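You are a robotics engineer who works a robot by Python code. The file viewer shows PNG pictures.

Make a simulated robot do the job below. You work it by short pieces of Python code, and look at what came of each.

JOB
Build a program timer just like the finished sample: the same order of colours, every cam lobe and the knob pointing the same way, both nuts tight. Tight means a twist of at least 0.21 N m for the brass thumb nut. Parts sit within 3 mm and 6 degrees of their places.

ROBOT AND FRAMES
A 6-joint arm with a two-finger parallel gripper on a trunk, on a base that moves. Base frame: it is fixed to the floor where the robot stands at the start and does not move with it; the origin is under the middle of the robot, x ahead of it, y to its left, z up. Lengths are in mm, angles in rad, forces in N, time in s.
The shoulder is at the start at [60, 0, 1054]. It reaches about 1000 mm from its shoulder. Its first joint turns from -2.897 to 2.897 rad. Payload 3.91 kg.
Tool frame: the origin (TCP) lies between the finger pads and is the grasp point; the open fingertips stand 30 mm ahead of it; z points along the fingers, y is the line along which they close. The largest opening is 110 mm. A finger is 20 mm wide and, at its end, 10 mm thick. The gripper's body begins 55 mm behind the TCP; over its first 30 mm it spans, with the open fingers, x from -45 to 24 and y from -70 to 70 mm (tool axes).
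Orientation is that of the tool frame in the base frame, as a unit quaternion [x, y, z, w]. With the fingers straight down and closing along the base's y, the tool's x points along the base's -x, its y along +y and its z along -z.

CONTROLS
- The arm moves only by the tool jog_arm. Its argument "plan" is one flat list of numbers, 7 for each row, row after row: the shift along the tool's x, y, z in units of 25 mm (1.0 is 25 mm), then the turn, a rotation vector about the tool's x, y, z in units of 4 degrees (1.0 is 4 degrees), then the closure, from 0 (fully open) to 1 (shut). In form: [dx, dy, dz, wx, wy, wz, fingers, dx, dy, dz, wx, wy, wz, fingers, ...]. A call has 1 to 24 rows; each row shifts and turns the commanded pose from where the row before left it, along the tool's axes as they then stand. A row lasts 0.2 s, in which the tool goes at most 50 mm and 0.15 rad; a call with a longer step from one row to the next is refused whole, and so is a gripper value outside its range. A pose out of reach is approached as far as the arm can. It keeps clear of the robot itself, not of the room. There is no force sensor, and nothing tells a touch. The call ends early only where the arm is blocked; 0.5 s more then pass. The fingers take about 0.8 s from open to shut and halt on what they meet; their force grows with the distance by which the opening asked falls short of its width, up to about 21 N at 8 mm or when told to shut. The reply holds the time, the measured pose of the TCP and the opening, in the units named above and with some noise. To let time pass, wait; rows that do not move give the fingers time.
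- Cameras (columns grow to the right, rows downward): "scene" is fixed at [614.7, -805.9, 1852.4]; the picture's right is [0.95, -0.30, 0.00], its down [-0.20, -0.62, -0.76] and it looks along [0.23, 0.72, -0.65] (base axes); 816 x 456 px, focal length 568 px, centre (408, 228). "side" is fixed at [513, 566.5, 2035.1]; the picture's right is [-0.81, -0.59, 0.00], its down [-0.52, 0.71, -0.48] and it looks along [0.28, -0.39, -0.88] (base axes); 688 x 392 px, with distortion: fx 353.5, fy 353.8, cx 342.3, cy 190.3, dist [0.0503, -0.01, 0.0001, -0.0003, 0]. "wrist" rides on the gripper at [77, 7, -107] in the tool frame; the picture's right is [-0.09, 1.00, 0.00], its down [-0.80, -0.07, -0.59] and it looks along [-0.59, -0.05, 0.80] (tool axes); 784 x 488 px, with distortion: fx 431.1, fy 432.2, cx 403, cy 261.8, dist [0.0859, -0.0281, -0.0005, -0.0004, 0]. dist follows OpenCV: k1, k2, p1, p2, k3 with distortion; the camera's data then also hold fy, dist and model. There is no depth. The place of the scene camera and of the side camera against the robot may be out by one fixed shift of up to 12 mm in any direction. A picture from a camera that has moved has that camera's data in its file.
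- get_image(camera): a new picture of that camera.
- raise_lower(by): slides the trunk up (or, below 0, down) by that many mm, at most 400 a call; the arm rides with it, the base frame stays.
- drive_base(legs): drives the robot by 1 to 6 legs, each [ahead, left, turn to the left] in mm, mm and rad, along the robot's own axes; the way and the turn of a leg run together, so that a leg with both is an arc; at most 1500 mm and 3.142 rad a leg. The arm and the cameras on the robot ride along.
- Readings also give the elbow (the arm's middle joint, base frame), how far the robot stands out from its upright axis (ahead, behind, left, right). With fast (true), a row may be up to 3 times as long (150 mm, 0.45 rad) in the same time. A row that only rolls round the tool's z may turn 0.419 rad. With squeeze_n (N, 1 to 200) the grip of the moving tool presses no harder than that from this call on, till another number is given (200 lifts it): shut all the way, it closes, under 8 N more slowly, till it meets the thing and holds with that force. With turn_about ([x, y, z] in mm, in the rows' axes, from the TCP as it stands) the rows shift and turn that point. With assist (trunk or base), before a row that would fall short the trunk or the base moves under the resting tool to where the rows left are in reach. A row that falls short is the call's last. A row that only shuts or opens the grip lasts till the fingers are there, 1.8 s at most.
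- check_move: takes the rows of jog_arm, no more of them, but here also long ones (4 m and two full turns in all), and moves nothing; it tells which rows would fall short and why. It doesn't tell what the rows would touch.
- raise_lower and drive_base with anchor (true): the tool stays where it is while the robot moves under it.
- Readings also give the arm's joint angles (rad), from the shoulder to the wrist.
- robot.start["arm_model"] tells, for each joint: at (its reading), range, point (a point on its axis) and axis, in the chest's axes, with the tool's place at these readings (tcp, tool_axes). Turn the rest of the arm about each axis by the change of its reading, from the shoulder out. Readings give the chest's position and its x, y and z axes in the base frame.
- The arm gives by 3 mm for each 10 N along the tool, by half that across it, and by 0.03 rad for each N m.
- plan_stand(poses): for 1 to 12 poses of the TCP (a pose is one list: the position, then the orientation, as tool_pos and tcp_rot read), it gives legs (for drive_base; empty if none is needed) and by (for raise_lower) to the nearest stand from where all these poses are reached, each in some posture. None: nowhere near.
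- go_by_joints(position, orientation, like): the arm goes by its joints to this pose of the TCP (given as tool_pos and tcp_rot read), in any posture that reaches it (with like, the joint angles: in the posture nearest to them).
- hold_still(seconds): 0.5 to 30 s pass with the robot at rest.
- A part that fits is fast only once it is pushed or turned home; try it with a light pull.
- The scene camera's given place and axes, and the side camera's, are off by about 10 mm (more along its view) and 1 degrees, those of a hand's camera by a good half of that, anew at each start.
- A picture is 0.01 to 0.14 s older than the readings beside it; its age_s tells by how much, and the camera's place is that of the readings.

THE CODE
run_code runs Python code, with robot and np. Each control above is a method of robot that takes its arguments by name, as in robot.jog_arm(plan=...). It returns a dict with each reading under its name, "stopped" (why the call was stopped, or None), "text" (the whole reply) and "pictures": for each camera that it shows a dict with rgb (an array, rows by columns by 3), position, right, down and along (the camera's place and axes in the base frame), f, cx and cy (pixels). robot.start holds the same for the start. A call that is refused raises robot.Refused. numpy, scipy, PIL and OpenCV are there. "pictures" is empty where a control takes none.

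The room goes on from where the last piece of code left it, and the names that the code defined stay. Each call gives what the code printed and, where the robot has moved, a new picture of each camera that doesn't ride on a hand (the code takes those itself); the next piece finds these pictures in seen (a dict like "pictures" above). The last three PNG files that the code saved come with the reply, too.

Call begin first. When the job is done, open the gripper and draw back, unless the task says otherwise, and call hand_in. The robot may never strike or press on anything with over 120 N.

Request:
begin()

```text
The code runs in /workdir/runs/start0.
time_s: 0.0
tool_pos: [419.2, -270.6, 1105.2]
tcp_rot: [0.0, 1.0, 0.0, -0.001]
finger_gap: 110.0
joint angles: [0.497, 0.387, 0.0, 1.497, 0.0, 1.255, -0.497]
elbow: [161.4, -56.5, 1471.0]
trunk travel left (down, up): [-469.0, 71.0]
robot x, y, heading: [0.8, -2.9, -0.002]
stands out: [502.0, 280.0, 280.0, 340.0]
chest position: [-0.5, -1.5, 1053.3]
chest axes: [[1.0, 0.0, -0.0006], [0.0, 1.0, 0.0007], [0.0006, -0.0007, 1.0]]
at 0 s; pictures: scene, side
```

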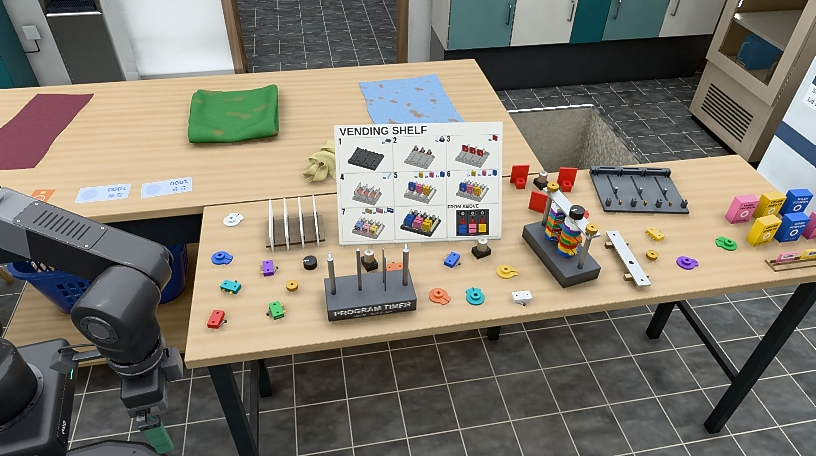

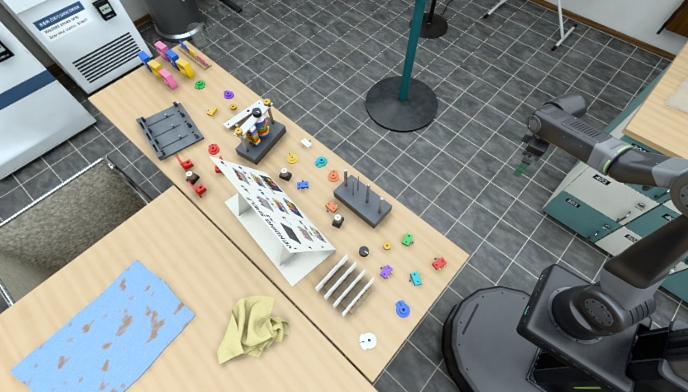

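```python
import numpy as np, cv2, json
from PIL import Image
s=robot.start
for k,v in s.items():
    if k not in('pictures',): print(k,v)
for n,p in s['pictures'].items():
    print(n,{k:v for k,v in p.items() if k!='rgb'})
im=Image.fromarray(s['pictures']['scene']['rgb'])
im.crop((180,140,500,370)).resize((1280,920),Image.LANCZOS).save('a.png')
im.crop((480,140,816,340)).resize((1344,800),Image.LANCZOS).save('b.png')
r=robot.get_image(camera='wrist')
print(r['text']); print({k:v for k,v in r['pictures']['wrist'].items() if k!='rgb'})
Image.fromarray(r['pictures']['wrist']['rgb']).save('c.png')
```

```text
stopped None
text time_s: 0.0
tool_pos: [419.2, -270.6, 1105.2]
tcp_rot: [0.0, 1.0, 0.0, -0.001]
finger_gap: 110.0
joint angles: [0.497, 0.387, 0.0, 1.497, 0.0, 1.255, -0.497]
elbow: [161.4, -56.5, 1471.0]
trunk travel left (down, up): [-469.0, 71.0]
robot x, y, heading: [0.8, -2.9, -0.002]
stands out: [502.0, 280.0, 280.0, 340.0]
chest position: [-0.5, -1.5, 1053.3]
chest axes: [[1.0, 0.0, -0.0006], [0.0, 1.0, 0.0007], [0.0006, -0.0007, 1.0]]
time_s 0.0
tool_pos [419.2, -270.6, 1105.2]
tcp_rot [0.0, 1.0, 0.0, -0.001]
finger_gap 110.0
joint angles [0.497, 0.387, 0.0, 1.497, 0.0, 1.255, -0.497]
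elbow [161.4, -56.5, 1471.0]
trunk travel left (down, up) [-469.0, 71.0]
robot x, y, heading [0.8, -2.9, -0.002]
stands out [502.0, 280.0, 280.0, 340.0]
chest position [-0.5, -1.5, 1053.3]
chest axes [[1.0, 0.0, -0.0006], [0.0, 1.0, 0.0007], [0.0006, -0.0007, 1.0]]
arm_model {'at': [0.49812, 0.38816, 0.0, 1.49784, 0.0, 1.25559, -0.49794], 'range': [[-2.86234, 2.86234], [-1.46608, 2.05949], [0.0, 0.0], [0.03491, 2.6529], [-2.86234, 2.86234], [-2.00713, 2.00713], [-3.00197, 3.00197]], 'point': [[59.5, 0.6, -179.8], [59.3, 0.8, 0.2], [102.2, -22.5, 119.6], [161.4, -54.6, 417.2], [244.0, -99.6, 334.0], [417.4, -268.0, 258.4], [417.5, -268.0, 188.4]], 'axis': [[0.0006, -0.0007, -1.0], [0.4777, 0.8785, -0.0003], [0.0, 0.0, 0.0], [0.4777, 0.8785, -0.0003], [0.8354, -0.4544, -0.3092], [0.4777, 0.8785, -0.0004], [0.0006, -0.0008, -1.0]], 'slides': [False, False, False, False, False, False, False], 'tcp': [417.6, -268.1, 53.4], 'tool_axes': [[-1.0, 0.0001, -0.0006], [0.0001, 1.0, -0.0008], [0.0006, -0.0008, -1.0]]}
scene {'position': array([ 614.7, -805.9, 1852.4]), 'right': array([ 0.9526, -0.3043,  0.    ]), 'down': array([-0.1992, -0.6238, -0.7558]), 'along': array([ 0.23  ,  0.7199, -0.6548]), 'f': 568.0, 'cx': 408.0, 'cy': 228.0, 'age_s': 0.094}
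wrist {'position': array([ 341.8, -263.7, 1213.4]), 'right': array([0.0895, 0.996 , 0.0024]), 'down': array([ 0.8016, -0.0734,  0.5933]), 'along': array([ 0.5912, -0.0512, -0.8049]), 'f': 431.1, 'cx': 403.0, 'cy': 261.8, 'fy': 432.2, 'dist': array([ 0.0859, -0.0281, -0.0005, -0.0004,  0.    ]), 'model': 'radial', 'age_s': 0.103}
side {'position': array([ 513. ,  566.5, 2035.1]), 'right': array([-0.8074, -0.59  ,  0.    ]), 'down': array([-0.5178,  0.7085, -0.4795]), 'along': array([ 0.2829, -0.3871, -0.8776]), 'f': 353.5, 'cx': 342.3, 'cy': 190.3, 'fy': 353.8, 'dist': array([ 0.0503, -0.01  ,  0.0001, -0.0003,  0.    ]), 'model': 'radial', 'age_s': 0.074}
taken
{'position': array([ 341.8, -263.7, 1213.4]), 'right': array([0.0895, 0.996 , 0.0024]), 'down': array([ 0.8016, -0.0734,  0.5933]), 'along': array([ 0.5912, -0.0512, -0.8049]), 'f': 431.1, 'cx': 403.0, 'cy': 261.8, 'fy': 432.2, 'dist': array([ 0.0859, -0.0281, -0.0005, -0.0004,  0.    ]), 'model': 'radial', 'age_s': 0.103}
at 0 s; pictures: a.png, b.png, c.png
```

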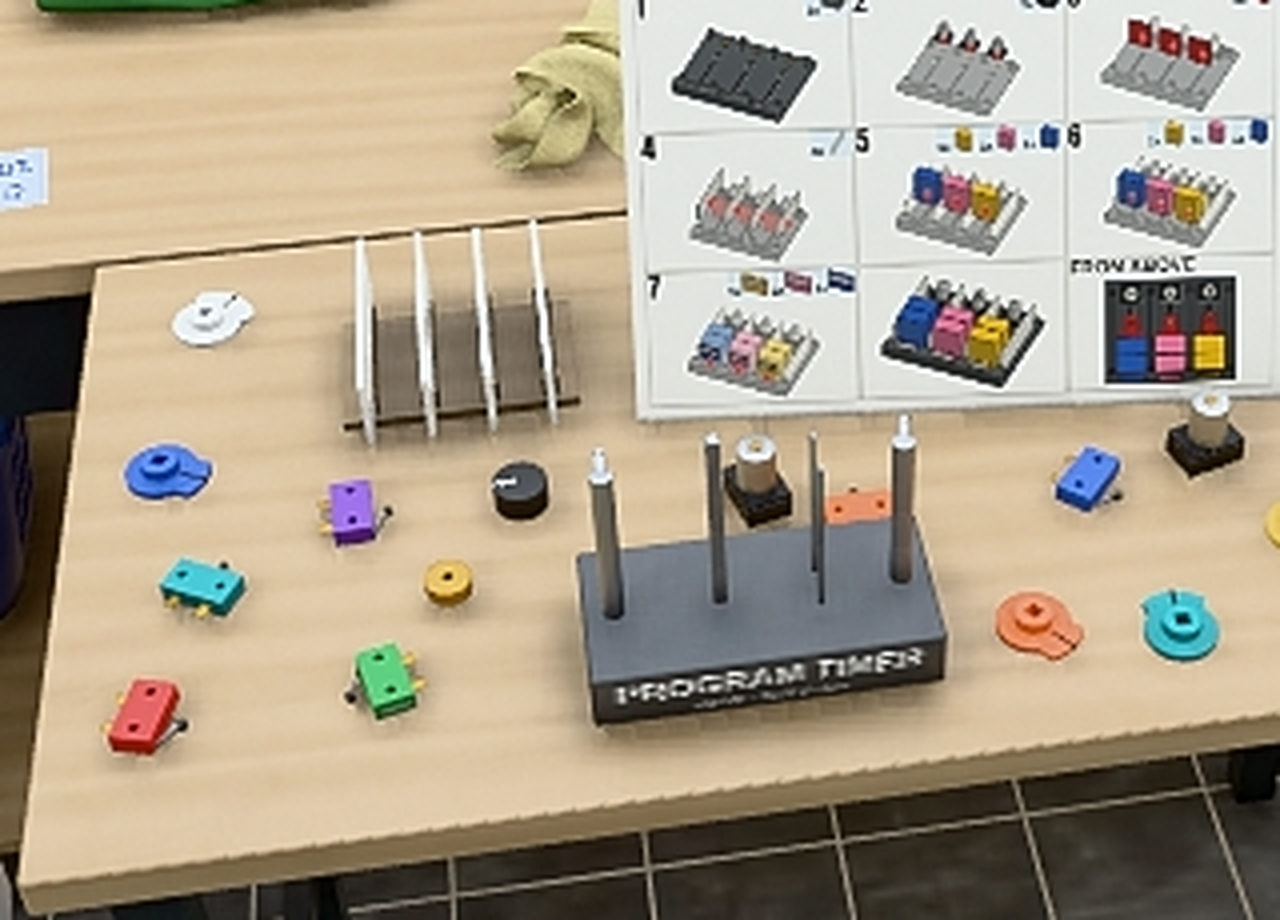

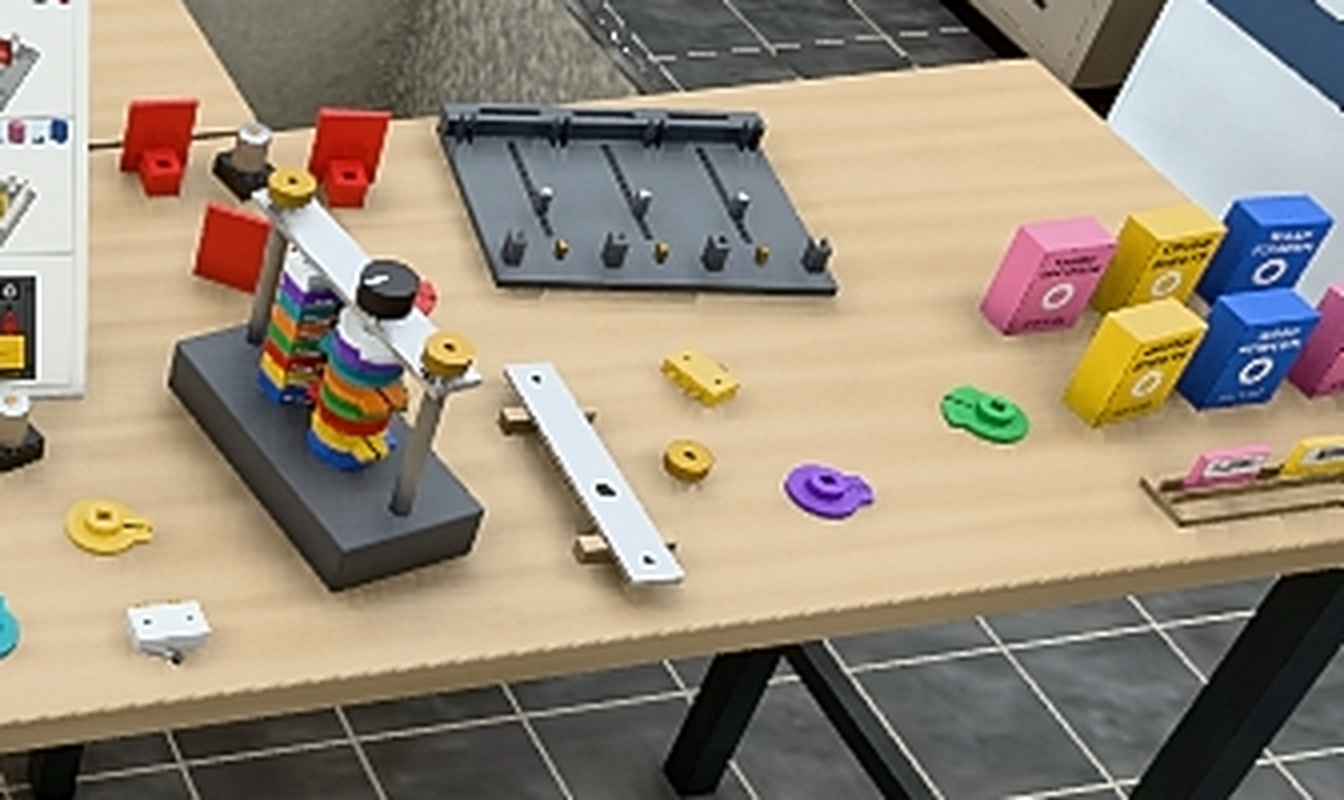

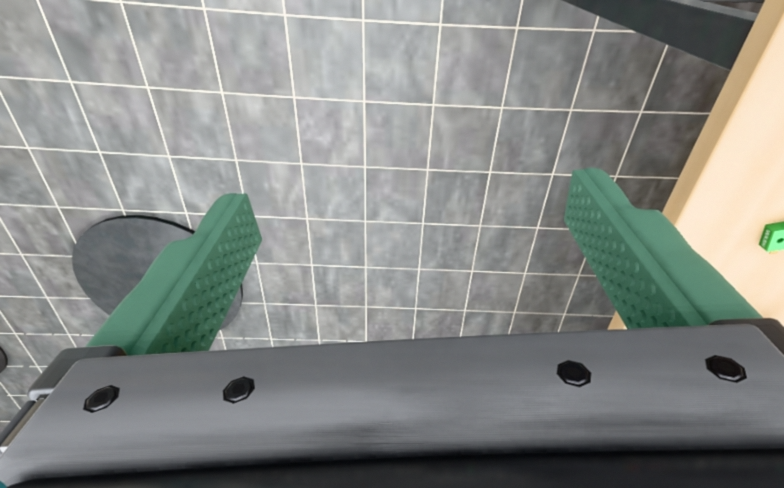

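```python
from scipy.spatial.transform import Rotation as Rot
def ray(c,uv):
    uv=np.array(uv,float).reshape(-1,2)
    K=np.array([[c['f'],0,c['cx']],[0,c.get('fy',c['f']),c['cy']],[0,0,1]])
    d=c.get('dist',np.zeros(5))
    n=cv2.undistortPoints(uv.reshape(-1,1,2),K,np.array(d,float)).reshape(-1,2)
    R=np.array([c['right'],c['down'],c['along']]).T
    v=np.c_[n,np.ones(len(n))]@R.T
    return v/np.linalg.norm(v,axis=1,keepdims=True)
def proj(c,P):
    P=np.array(P,float).reshape(-1,3)
    R=np.array([c['right'],c['down'],c['along']])
    q=(P-c['position'])@R.T
    x=q[:,0]/q[:,2];y=q[:,1]/q[:,2]
    k1,k2,p1,p2,k3=c.get('dist',np.zeros(5))
    r2=x*x+y*y;f=1+k1*r2+k2*r2*r2+k3*r2**3
    xd=x*f+2*p1*x*y+p2*(r2+2*x*x);yd=y*f+p1*(r2+2*y*y)+2*p2*x*y
    return np.c_[c['f']*xd+c['cx'],c.get('fy',c['f'])*yd+c['cy']]
def onz(c,uv,z):
    v=ray(c,uv);t=(z-c['position'][2])/v[:,2]
    return (c['position']+v*t[:,None]).squeeze()
def tri(obs):
    A=np.zeros((3,3));b=np.zeros(3)
    for c,uv in obs:
        v=ray(c,uv)[0];M=np.eye(3)-np.outer(v,v);A+=M;b+=M@c['position']
    P=np.linalg.solve(A,b)
    return P,[np.round(proj(c,P)[0]-uv,1) for c,uv in obs]
np.set_printoptions(precision=2,suppress=True,linewidth=160)
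SC=s['pictures']['scene'];SD=s['pictures']['side']
for n,a,b in [('corner',(186,363),(468,255)),('wcam',(233,219),(368,341)),('rsw',(216,319),(439,263)),('pcam',(687,262),(229,95)),('gcam',(726,243),(200,85)),('ycam',(507,271),(292,158)),('knob',(310,261),(364,251))]:
    print(n,*tri([(SC,a),(SD,b)]))
im=Image.fromarray(SD['rgb'])
im.crop((120,20,480,380)).resize((1260,1260),Image.LANCZOS).save('a.png')
```

```text
corner [394.8    4.06 873.63] [array([ 1.3, -0.3]), array([0.7, 0.4])]
wcam [521.86 428.14 889.03] [array([-0.9,  0.2]), array([-0.7, -0.5])]
rsw [461.8   92.65 887.9 ] [array([ 0.5, -0.1]), array([0.3, 0.2])]
pcam [1586.69  -47.89  854.25] [array([-1.5,  1.1]), array([-0.7, -0.8])]
gcam [1735.56  -15.74  849.73] [array([-1.2,  0.9]), array([-0.6, -0.7])]
ycam [1139.03   50.64  866.95] [array([-0.9,  0.6]), array([-0.5, -0.4])]
knob [687.31 206.63 891.06] [array([-0.7,  0.3]), array([-0.5, -0.3])]
at 0 s; pictures: a.png
```

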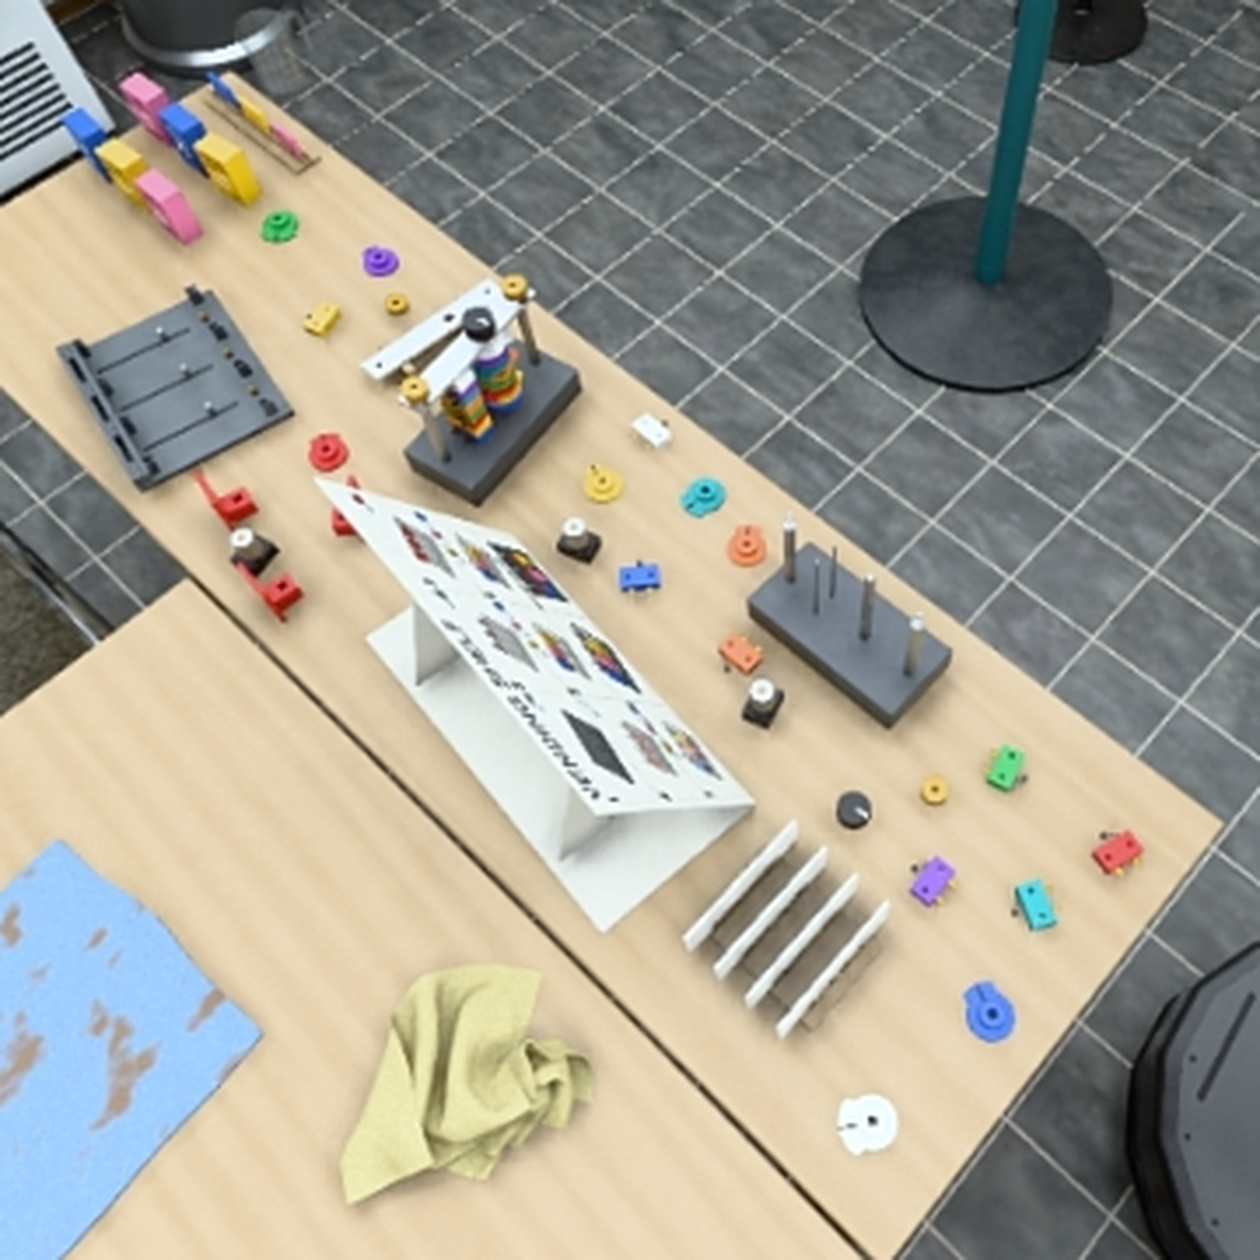

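```python
for n,uv in [('corner',(186,363)),('edge1',(400,330)),('edge2',(600,300)),('edge3',(810,271)),('backL',(204,206)),('backR',(738,155))]:
    print(n,onz(SC,uv,868))
for n,uv in [('pole',(402,100)),('polebase L',(365,103)),('polebase B',(402,131)),('polebase R',(438,103)),('pole2',(430,25)),('cab',(545,212)),('cab2',(620,262)),('bin',(178,30)),('robotbase',(443,335)),('whiteboardwheel',(484,15)),('wheel2',(555,48))]:
    print(n,onz(SD,uv,0))
for n,uv in [('leg1',(250,455)),('leg2',(713,430)),('leg3',(652,336))]:
    print(n,onz(SC,uv,0))
print('table2 corner',onz(SD,(624,128),870),onz(SD,(688,60),870),onz(SD,(688,170),870))
print('poster',tri([(SC,(335,126)),(SD,(290,252))]),tri([(SC,(502,122)),(SD,(211,157))]),tri([(SC,(339,245)),(SD,(335,250))]))
print('postL',tri([(SC,(330,254)),(SD,(382,197))]),'postR',tri([(SC,(406,244)),(SD,(345.5,168.5))]))
print('sample nuts',tri([(SC,(553,186)),(SD,(238,131))]),tri([(SC,(592,228)),(SD,(267,102))]))
```

```text
corner [390.95   8.78 868.  ]
edge1 [839.86 -43.6  868.  ]
edge2 [1305.53 -100.37  868.  ]
edge3 [1843.95 -173.65  868.  ]
backL [450.38 537.03 868.  ]
backR [2042.85  294.32  868.  ]
pole [ 1263.49 -1227.87     0.  ]
polebase L [ 1473.61 -1038.66     0.  ]
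polebase B [1108.78 -977.29    0.  ]
polebase R [ 1028.8  -1360.36     0.  ]
pole2 [ 1517.38 -2095.45     0.  ]
cab [  53.62 -954.86   -0.  ]
cab2 [-401.64 -896.15    0.  ]
bin [3212.77 -760.23    0.  ]
robotbase [220.72  59.65   0.  ]
whiteboardwheel [ 1198.3  -2480.41     0.  ]
wheel2 [  546.4  -2426.65     0.  ]
leg1 [392.85 269.02  -0.  ]
leg2 [1959.85 -134.7     0.  ]
leg3 [2009.7   285.74    0.  ]
table2 corner [ 139.78 -849.09  870.  ] [   30.41 -1397.5    870.  ] [-103.71 -779.65  870.  ]
poster (array([ 809.8 ,  400.29, 1132.45]), [array([-1.3,  0.6]), array([-1.1, -0.8])]) (array([1210.9 ,  306.56, 1121.51]), [array([-2. ,  1.6]), array([-1.5, -1.5])]) (array([770.22, 257.51, 876.41]), [array([-0.2,  0.1]), array([-0.1, -0.1])])
postL (array([ 720.94,   67.98, 1030.4 ]), [array([-0.5,  0.2]), array([-0.3, -0.2])]) postR (array([ 880.64,   49.04, 1029.63]), [array([-1.2,  0.6]), array([-0.7, -0.5])])
sample nuts (array([1285.63,  144.43, 1023.6 ]), [array([-1.1,  0.9]), array([-0.7, -0.7])]) (array([1294.27,  -19.47, 1022.04]), [array([-1. ,  0.7]), array([-0.5, -0.5])])
at 0 s; pictures: none, as the robot has not moved
```

```python
import time
LAST={'r':s}
def pose(r=None):
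    r=r or LAST['r']
    return np.array(r['tool_pos'],float),Rot.from_quat(r['tcp_rot'])
def keep(r):
    if 'tool_pos' in r: LAST['r']=r
    if r.get('stopped'): print('STOPPED',r['stopped'])
    return r
R0=Rot.from_quat([0,1,0,0])
def Rdown(yaw,tilt=0.):
    # yaw: heading of tool -x ; tilt>0: fingers lean toward heading (forward)
    return Rot.from_euler('z',yaw)*Rot.from_euler('y',-tilt)*R0
def rows_between(p0,Ra,p1,Rb,g,step=40.,astep=0.13,nmin=1):
    dr=(Ra.inv()*Rb).as_rotvec()
    n=int(max(nmin,np.ceil(np.linalg.norm(p1-p0)/step),np.ceil(np.linalg.norm(dr)/astep)))
    rows=[];R=Ra
    for i in range(n):
        d=R.inv().apply((p1-p0)/n)
        rows.append(list(d/25)+list(np.degrees(dr/n)/4)+[g])
        R=R*Rot.from_rotvec(dr/n)
    return rows
def run_rows(rows,**kw):
    r=None
    for i in range(0,len(rows),24):
        r=keep(robot.jog_arm(plan=[float(x) for row in rows[i:i+24] for x in row],**kw))
        if r.get('stopped'): break
    return r
for i in range(6):
    r=robot.hold_still(seconds=0.5);print(r['time_s'],r['tool_pos'],r['tcp_rot'],r['joint angles'],r['robot x, y, heading'],r['chest position'],r['finger_gap'])
keep(r)
p,R=pose()
r=run_rows(rows_between(p,R,np.array([400,-100,1230.]),R0,0))
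print(r['text'])
```

```text
0.5 [419.0, -270.4, 1105.4] [0.0, 1.0, 0.001, -0.002] [0.497, 0.387, 0.0, 1.497, 0.0, 1.257, -0.497] [0.8, -2.9, -0.002] [-0.5, -1.5, 1053.3] 110.0
1.0 [418.8, -270.6, 1105.0] [0.0, 1.0, 0.001, -0.002] [0.499, 0.387, 0.0, 1.499, 0.0, 1.257, -0.499] [0.8, -2.9, -0.002] [-0.5, -1.5, 1053.3] 110.0
1.5 [418.8, -270.6, 1105.0] [0.0, 1.0, 0.001, -0.002] [0.499, 0.387, 0.0, 1.499, 0.0, 1.257, -0.499] [0.8, -2.9, -0.002] [-0.5, -1.5, 1053.3] 110.0
2.0 [418.8, -270.6, 1105.0] [0.0, 1.0, 0.001, -0.002] [0.499, 0.387, 0.0, 1.499, 0.0, 1.257, -0.499] [0.8, -2.9, -0.002] [-0.5, -1.5, 1053.3] 110.0
2.5 [418.8, -270.6, 1105.0] [0.0, 1.0, 0.001, -0.002] [0.499, 0.387, 0.0, 1.499, 0.0, 1.257, -0.499] [0.8, -2.9, -0.002] [-0.5, -1.5, 1053.3] 110.0
3.1 [418.8, -270.6, 1105.0] [0.0, 1.0, 0.001, -0.002] [0.499, 0.387, 0.0, 1.499, 0.0, 1.257, -0.499] [0.8, -2.9, -0.002] [-0.5, -1.5, 1053.3] 110.0
time_s: 4.7
tool_pos: [398.7, -97.9, 1229.9]
tcp_rot: [0.0, 1.0, -0.001, -0.001]
finger_gap: 110.0
joint angles: [0.096, 0.086, 0.0, 1.487, -0.002, 1.567, -0.096]
elbow: [47.1, 1.9, 1486.5]
joints allow a turn about the tool's z of: [2.967, -2.793]
trunk travel left (down, up): [-469.0, 71.0]
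robot x, y, heading: [0.8, -2.9, -0.002]
stands out: [444.0, 280.0, 280.0, 280.0]
chest position: [0.6, 0.2, 1051.6]
chest axes: [[1.0, -0.0001, -0.0002], [0.0001, 1.0, 0.0001], [0.0002, -0.0001, 1.0]]
at 5 s; pictures: scene, side
```

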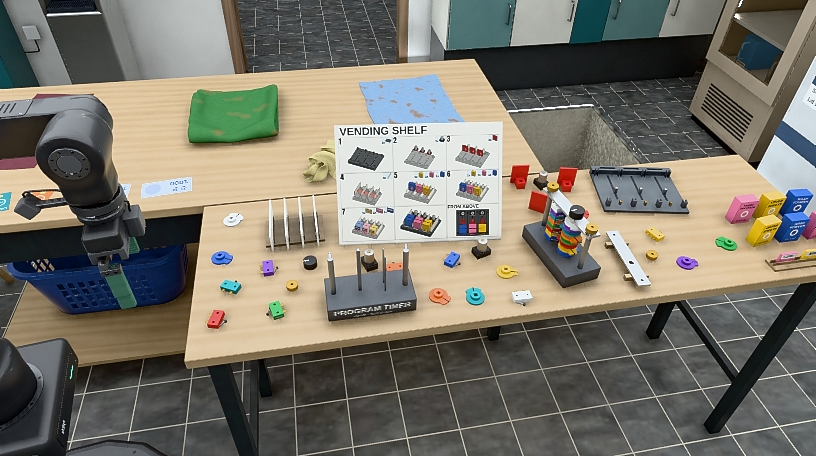

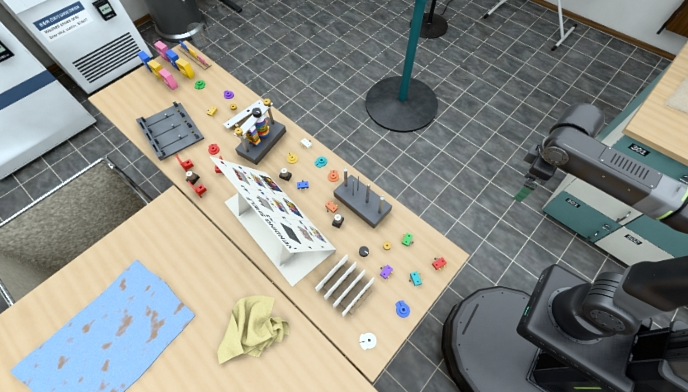

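```python
def base():
    return np.array(LAST['r']['robot x, y, heading'],float)
def drive_to(x,y,h=None,**kw):
    b=base();c,sn=np.cos(b[2]),np.sin(b[2])
    dx,dy=x-b[0],y-b[1]
    legs=[[float(c*dx+sn*dy),float(-sn*dx+c*dy),0.]]
    if h is not None and abs(h-b[2])>0.01: legs.append([0,0,float(h-b[2])])
    r=keep(robot.drive_base(legs=legs,**kw));print('base',base())
    return r
drive_to(80,-400)
drive_to(1100,-520,1.446)
print(LAST['r']['text'])
```

```text
base [  80.  -395.3   -0. ]
base [1102.6  -521.9     1.45]
time_s: 16.0
tool_pos: [1247.7, -135.3, 1231.1]
tcp_rot: [-0.664, 0.747, 0.001, 0.004]
finger_gap: 110.0
joint angles: [0.096, 0.082, 0.0, 1.492, -0.003, 1.56, -0.096]
elbow: [1107.2, -475.3, 1488.8]
trunk travel left (down, up): [-469.0, 71.0]
robot x, y, heading: [1102.6, -521.9, 1.452]
stands out: [444.0, 280.0, 280.0, 280.0]
chest position: [1103.1, -519.8, 1054.1]
chest axes: [[0.118, 0.993, -0.0002], [-0.993, 0.118, 0.0001], [0.0002, 0.0002, 1.0]]
at 16 s; pictures: scene, side
```

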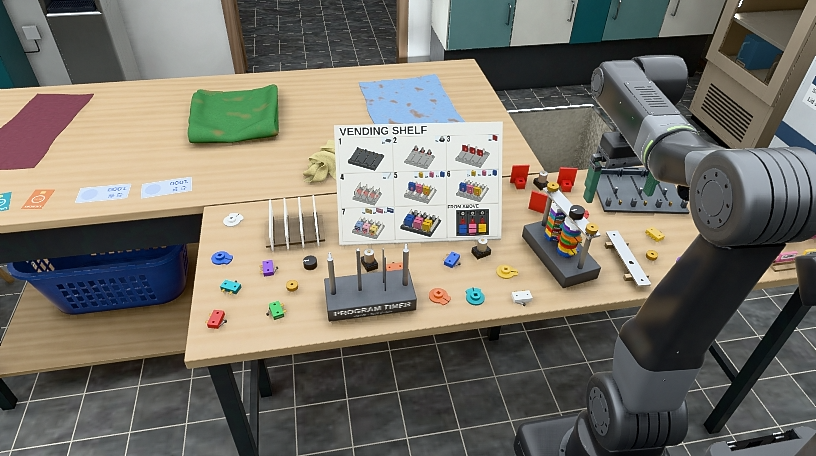

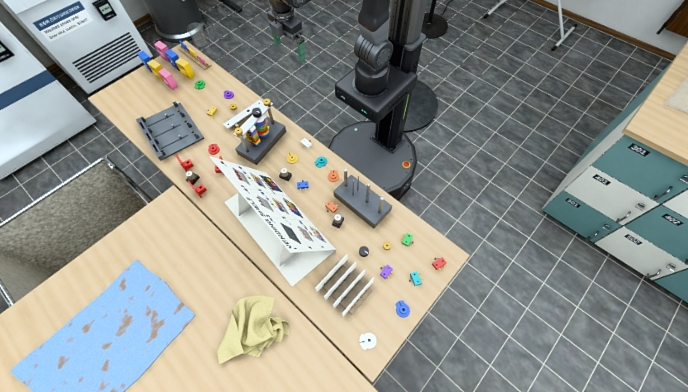

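```python
SHOTS={}
import pickle
def shot(name=None,save='c.png',scale=2,rot=True):
    r=robot.get_image(camera='wrist');c=dict(r['pictures']['wrist'])
    c['tool_pos']=LAST['r']['tool_pos'];c['tcp_rot']=LAST['r']['tcp_rot'];c['q']=LAST['r']['joint angles'];c['base']=base();c['gap']=LAST['r']['finger_gap']
    c['chest']=LAST['r']['chest position'];c['chest_axes']=LAST['r']['chest axes']
    if name: SHOTS[name]=c
    if save:
        im=Image.fromarray(c['rgb']).resize((784*scale,488*scale),Image.LANCZOS);im.save(save)
    return c
c=shot('s0');print({k:v for k,v in c.items() if k!='rgb'})
print(robot.get_image(camera='wrist').keys())
```

```text
{'position': array([1233.2, -213.4, 1336.1]), 'right': array([-0.98,  0.2 , -0.  ]), 'down': array([0.16, 0.78, 0.6 ]), 'along': array([ 0.12,  0.59, -0.8 ]), 'f': 431.1, 'cx': 403.0, 'cy': 261.8, 'fy': 432.2, 'dist': array([ 0.09, -0.03, -0.  , -0.  ,  0.  ]), 'model': 'radial', 'age_s': 0.075, 'tool_pos': [1247.7, -135.3, 1231.1], 'tcp_rot': [-0.664, 0.747, 0.001, 0.004], 'q': [0.096, 0.082, 0.0, 1.492, -0.003, 1.56, -0.096], 'base': array([1102.6 , -521.9 ,    1.45]), 'gap': 110.0, 'chest': [1103.1, -519.8, 1054.1], 'chest_axes': [[0.118, 0.993, -0.0002], [-0.993, 0.118, 0.0001], [0.0002, 0.0002, 1.0]]}
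dict_keys(['stopped', 'text', 'taken', 'pictures'])
at 16 s; pictures: c.png
```

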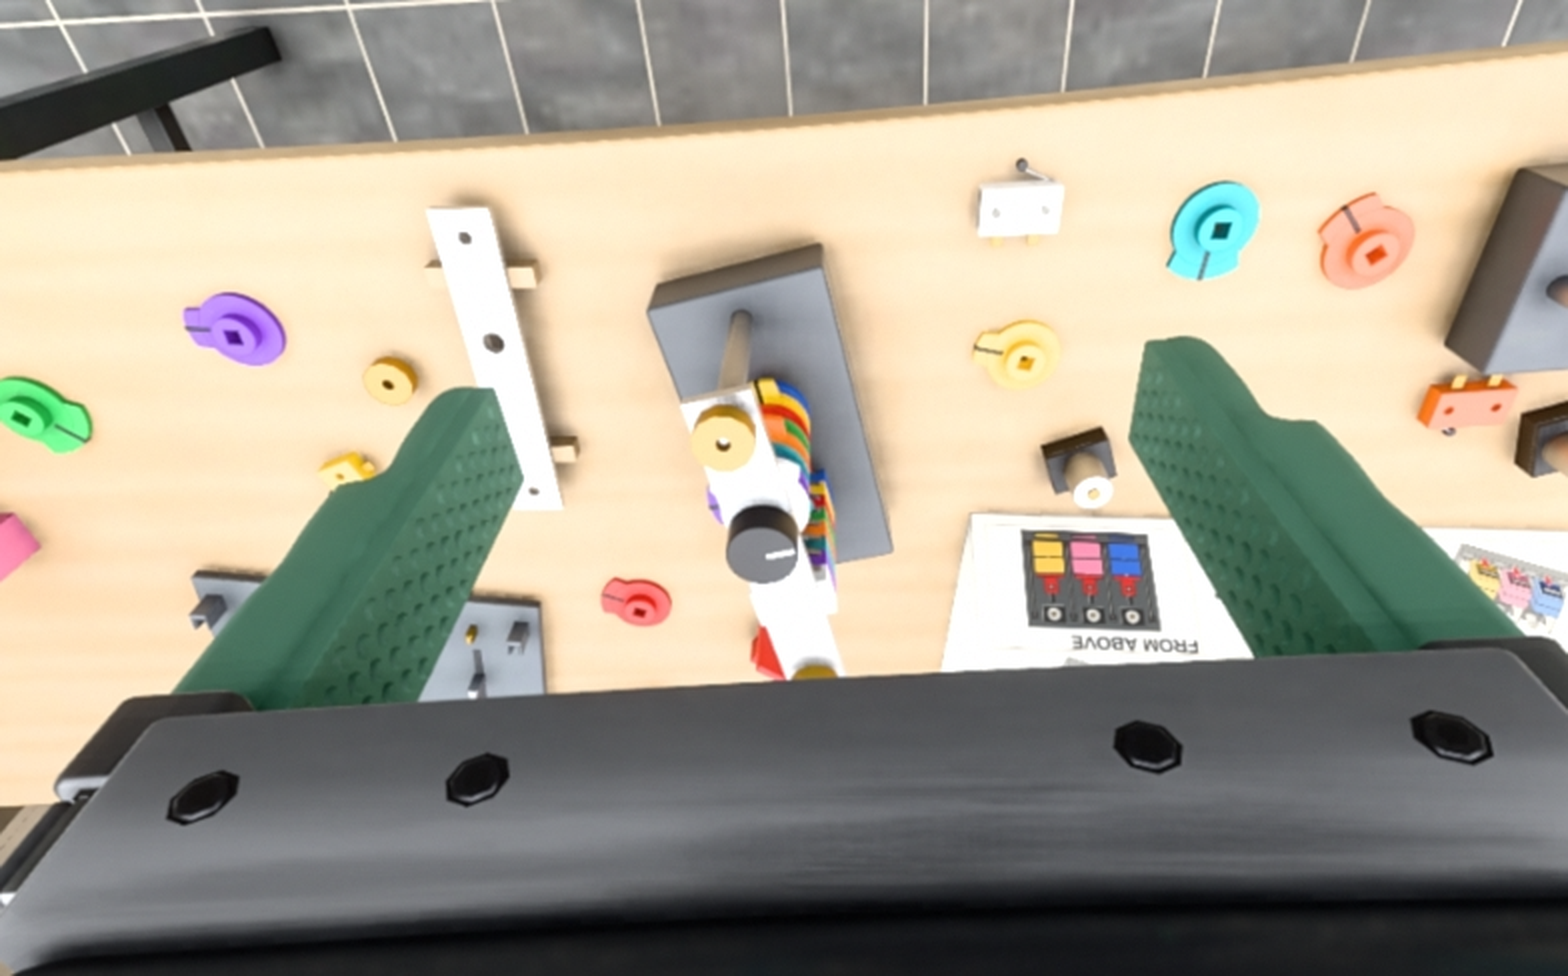

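```python
def camR(c): return np.array([c['right'],c['down'],c['along']]).T
p,R=pose()
Rc0=Rot.from_matrix(R.inv().as_matrix()@camR(c));tc0=R.inv().apply(c['position']-p)
print(Rc0.as_matrix().T,tc0)
CMD={'p':None,'R':None,'g':0.}
def move(p1,R1=None,g=None,step=40.,astep=0.13,nmin=1,meas=True,**kw):
    if meas or CMD['p'] is None: p0,Ra=pose()
    else: p0,Ra=CMD['p'],CMD['R']
    if R1 is None: R1=Ra
    if g is None: g=CMD['g']
    p1=np.array(p1,float)
    r=run_rows(rows_between(p0,Ra,p1,R1,g,step,astep,nmin),**kw)
    CMD.update(p=p1,R=R1,g=g)
    pm,Rm=pose()
    e=pm-p1
    if np.linalg.norm(e)>5 or (R1.inv()*Rm).magnitude()>0.03: print('move off by',e,(R1.inv()*Rm).as_rotvec())
    return r
def check(p1,R1):
    p0,Ra=pose()
    rows=rows_between(p0,Ra,np.array(p1,float),R1,CMD['g'],step=60,astep=0.2)
    if len(rows)>24: rows=rows_between(p0,Ra,np.array(p1,float),R1,CMD['g'],step=1000,astep=10,nmin=24)
    return robot.check_move(plan=[float(x) for row in rows for x in row])['text']
def look_pose(target,yaw,tilt,dist,uv=(403,170)):
    R=Rdown(yaw,tilt)
    v=np.array([(uv[0]-403)/431.1,(uv[1]-261.8)/432.2,1]);v/=np.linalg.norm(v)
    pt=tc0+Rc0.apply(v*dist)
    return np.array(target,float)-R.apply(pt),R
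SM=np.array([1290,45,965.])
for yaw,tilt in [(1.57,0.5),(0,0.6),(0.6,0.6),(2.5,0.6),(3.14,0.6)]:
    pp,RR=look_pose(SM,yaw,tilt,230);print(yaw,pp,'cam',pp+RR.apply(tc0),'tip',pp+RR.apply([0,0,30]));print(check(pp,RR))
```

```text
[[-0.09  1.   -0.  ]
 [-0.8  -0.07 -0.6 ]
 [-0.59 -0.05  0.8 ]] [  78.49    4.84 -105.6 ]
1.57 [1286.49  -19.3  1047.96] cam [1281.55 -138.8  1103.  ] tip [1286.5    -4.92 1021.64]
every row is in reach
0 [1217.74   48.46 1041.13] cam [1093.33   53.3  1083.96] tip [1234.68   48.46 1016.37]
every row is in reach
0.6 [1228.4     7.05 1041.13] cam [1122.99  -59.2  1083.96] tip [1242.38   16.62 1016.37]
every row is in reach
2.5 [1345.82   -1.02 1041.13] cam [1442.59  -79.35 1083.96] tip [1332.25    9.12 1016.37]
every row is in reach
3.14 [1362.26   41.42 1041.13] cam [1486.66   36.39 1083.96] tip [1345.32   41.45 1016.37]
every row is in reach
at 16 s; pictures: scene, side
```

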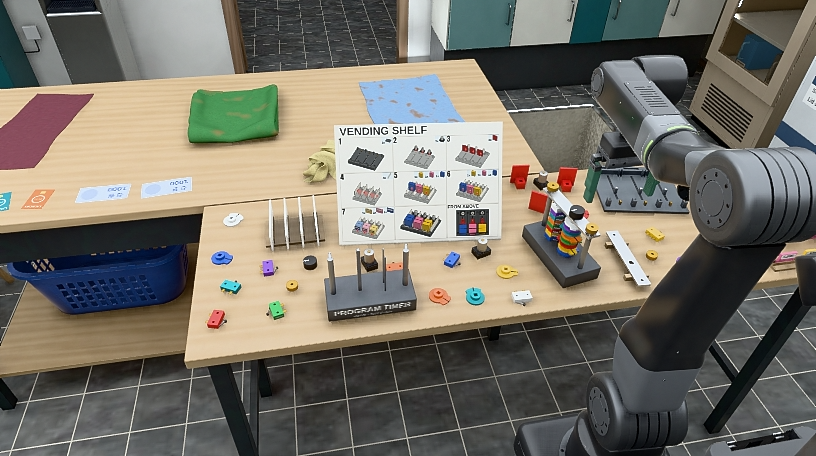

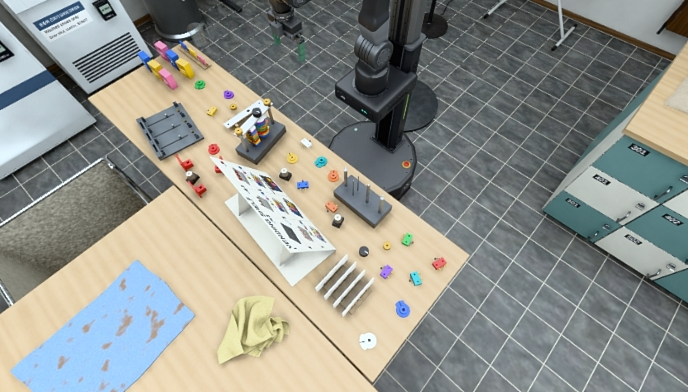

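```python
tc0=np.array([77.,7,-107])
def view(name,target,yaw,tilt,dist,uv=(403,170),save=None):
    pp,RR=look_pose(target,yaw,tilt,dist,uv)
    move(pp,RR)
    c=shot(name,save=None)
    p,R=pose();print(name,'cam in tool',R.inv().apply(c['position']-p),'err',p-pp)
    if save: show(c,save)
    return c
def show(c,fn,box=None,scale=None,flip=True):
    im=Image.fromarray(c['rgb'] if isinstance(c,dict) else c)
    box=box or (0,0,784,350)
    scale=scale or 2
    im=im.crop(box);im=im.resize((int(im.width*scale),int(im.height*scale)),Image.BICUBIC)
    if flip: im=im.rotate(180)
    im.save(fn)
view('s1',SM,1.57,0.5,310,save='a.png')
view('s2',SM,0.8,0.55,300,save='b.png')
c=view('s3',SM,0.0,0.6,290,save='c.png')
```

```text
s1 cam in tool [  78.75    6.14 -107.25] err [ 0.09  0.27 -0.62]
s2 cam in tool [  76.96    6.78 -105.52] err [-0.66  0.25 -0.52]
s3 cam in tool [  78.28    5.37 -105.38] err [ 0.21 -0.87  0.14]
at 22 s; pictures: scene, side, a.png, b.png, c.png
```

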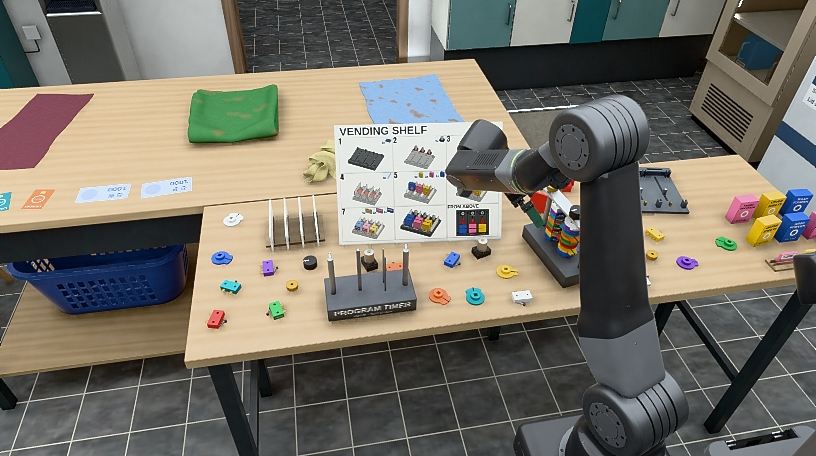

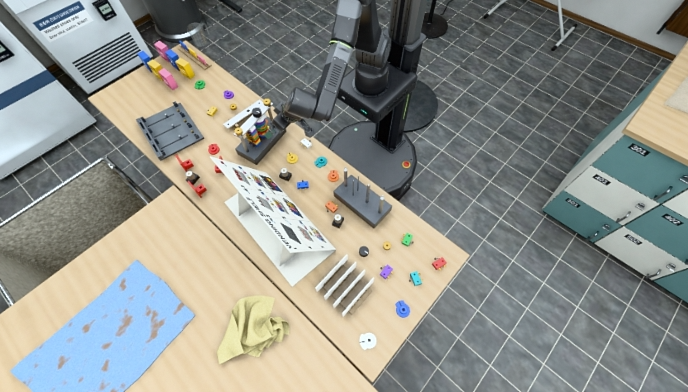

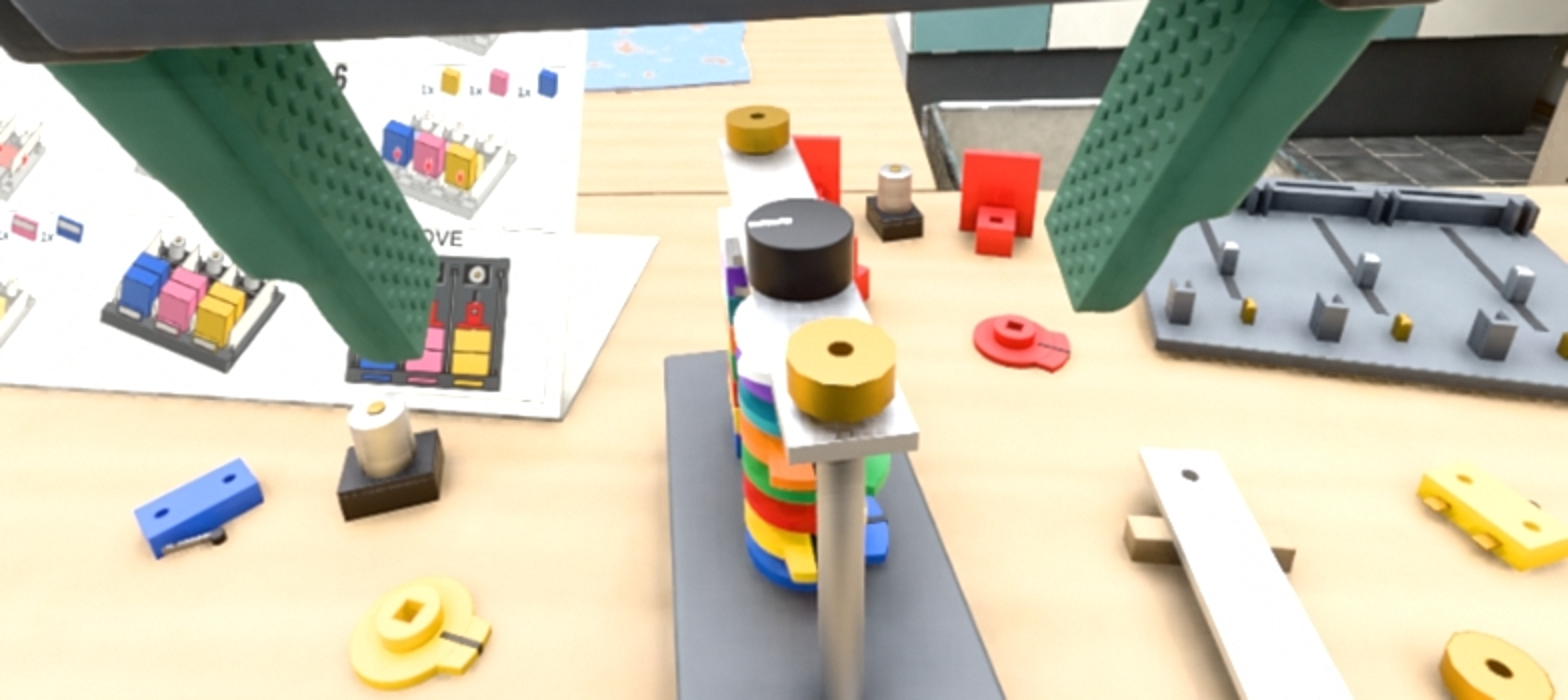

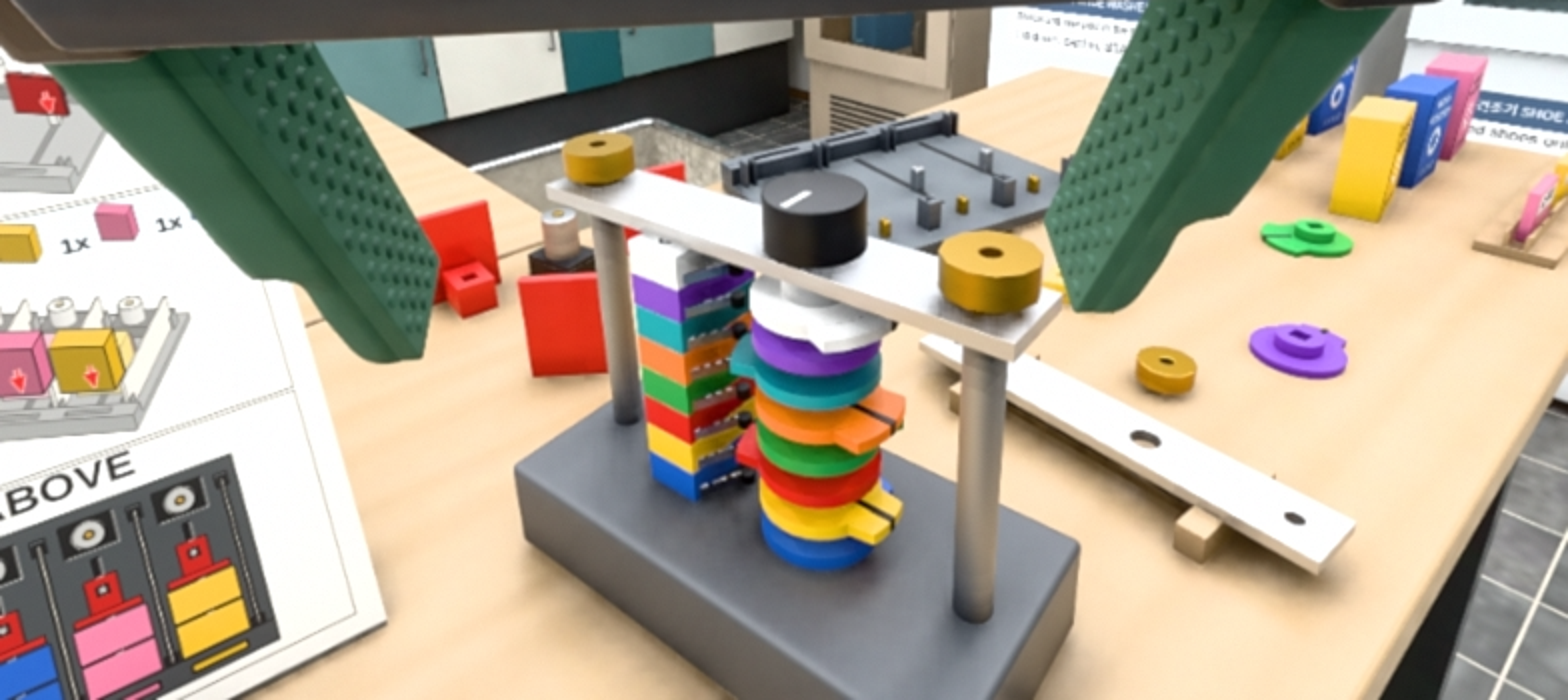

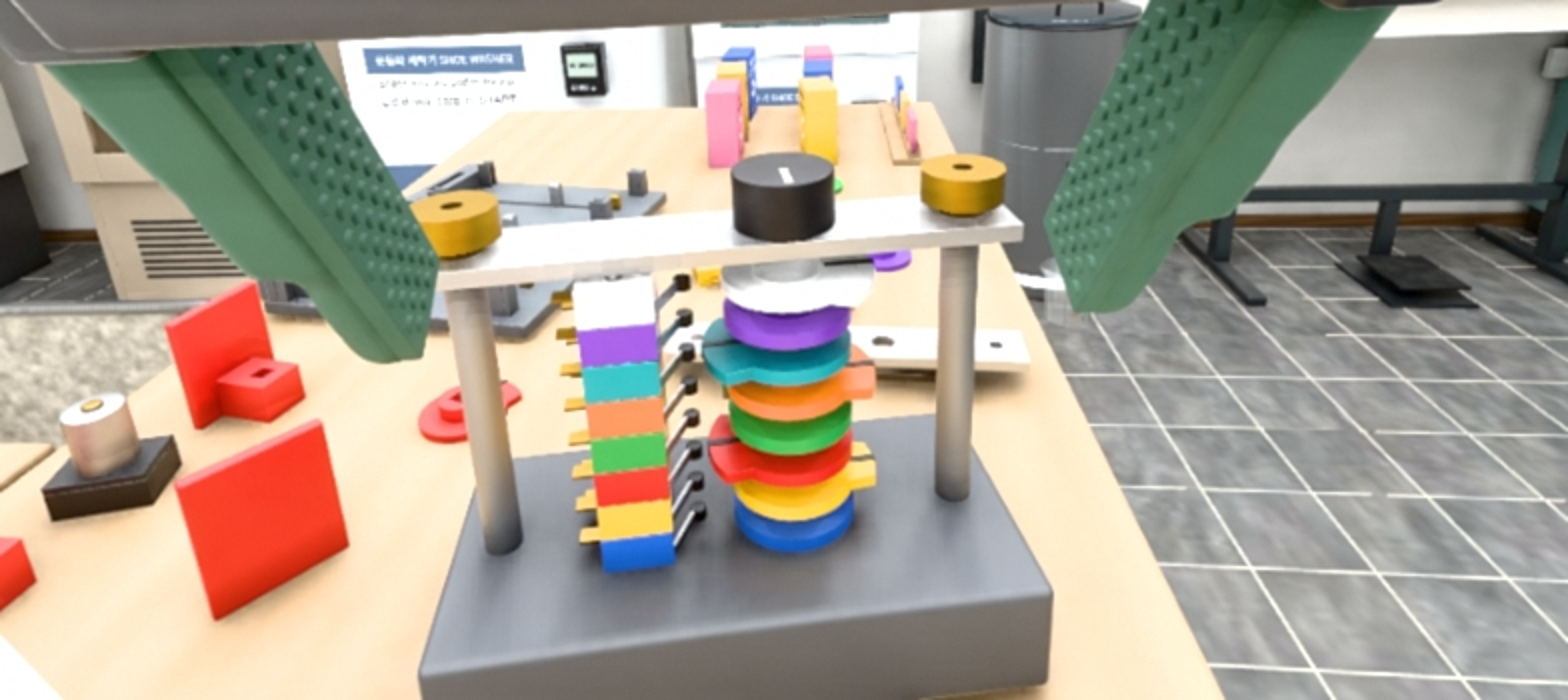

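```python
view('s4',SM,0.3,0.35,270,save=None)
view('s5',SM,1.2,0.45,290,save=None)
view('s6',SM,2.1,0.5,290,save='a.png')
view('s7',SM,2.7,0.55,280,save='b.png')
c=view('s8',SM,3.25,0.55,270,save='c.png')
```

```text
s4 cam in tool [  76.37    6.31 -106.12] err [-0.44 -1.34  1.38]
s5 cam in tool [  78.47    5.9  -105.52] err [ 1.07 -0.42 -0.11]
s6 cam in tool [  79.6     5.54 -106.88] err [-2.    1.4  -1.62]
s7 cam in tool [  79.49    5.66 -106.55] err [ 1.39 -1.95  1.16]
s8 cam in tool [  77.9     8.66 -105.55] err [-0.23  2.29 -0.04]
at 30 s; pictures: scene, side, a.png, b.png, c.png
```

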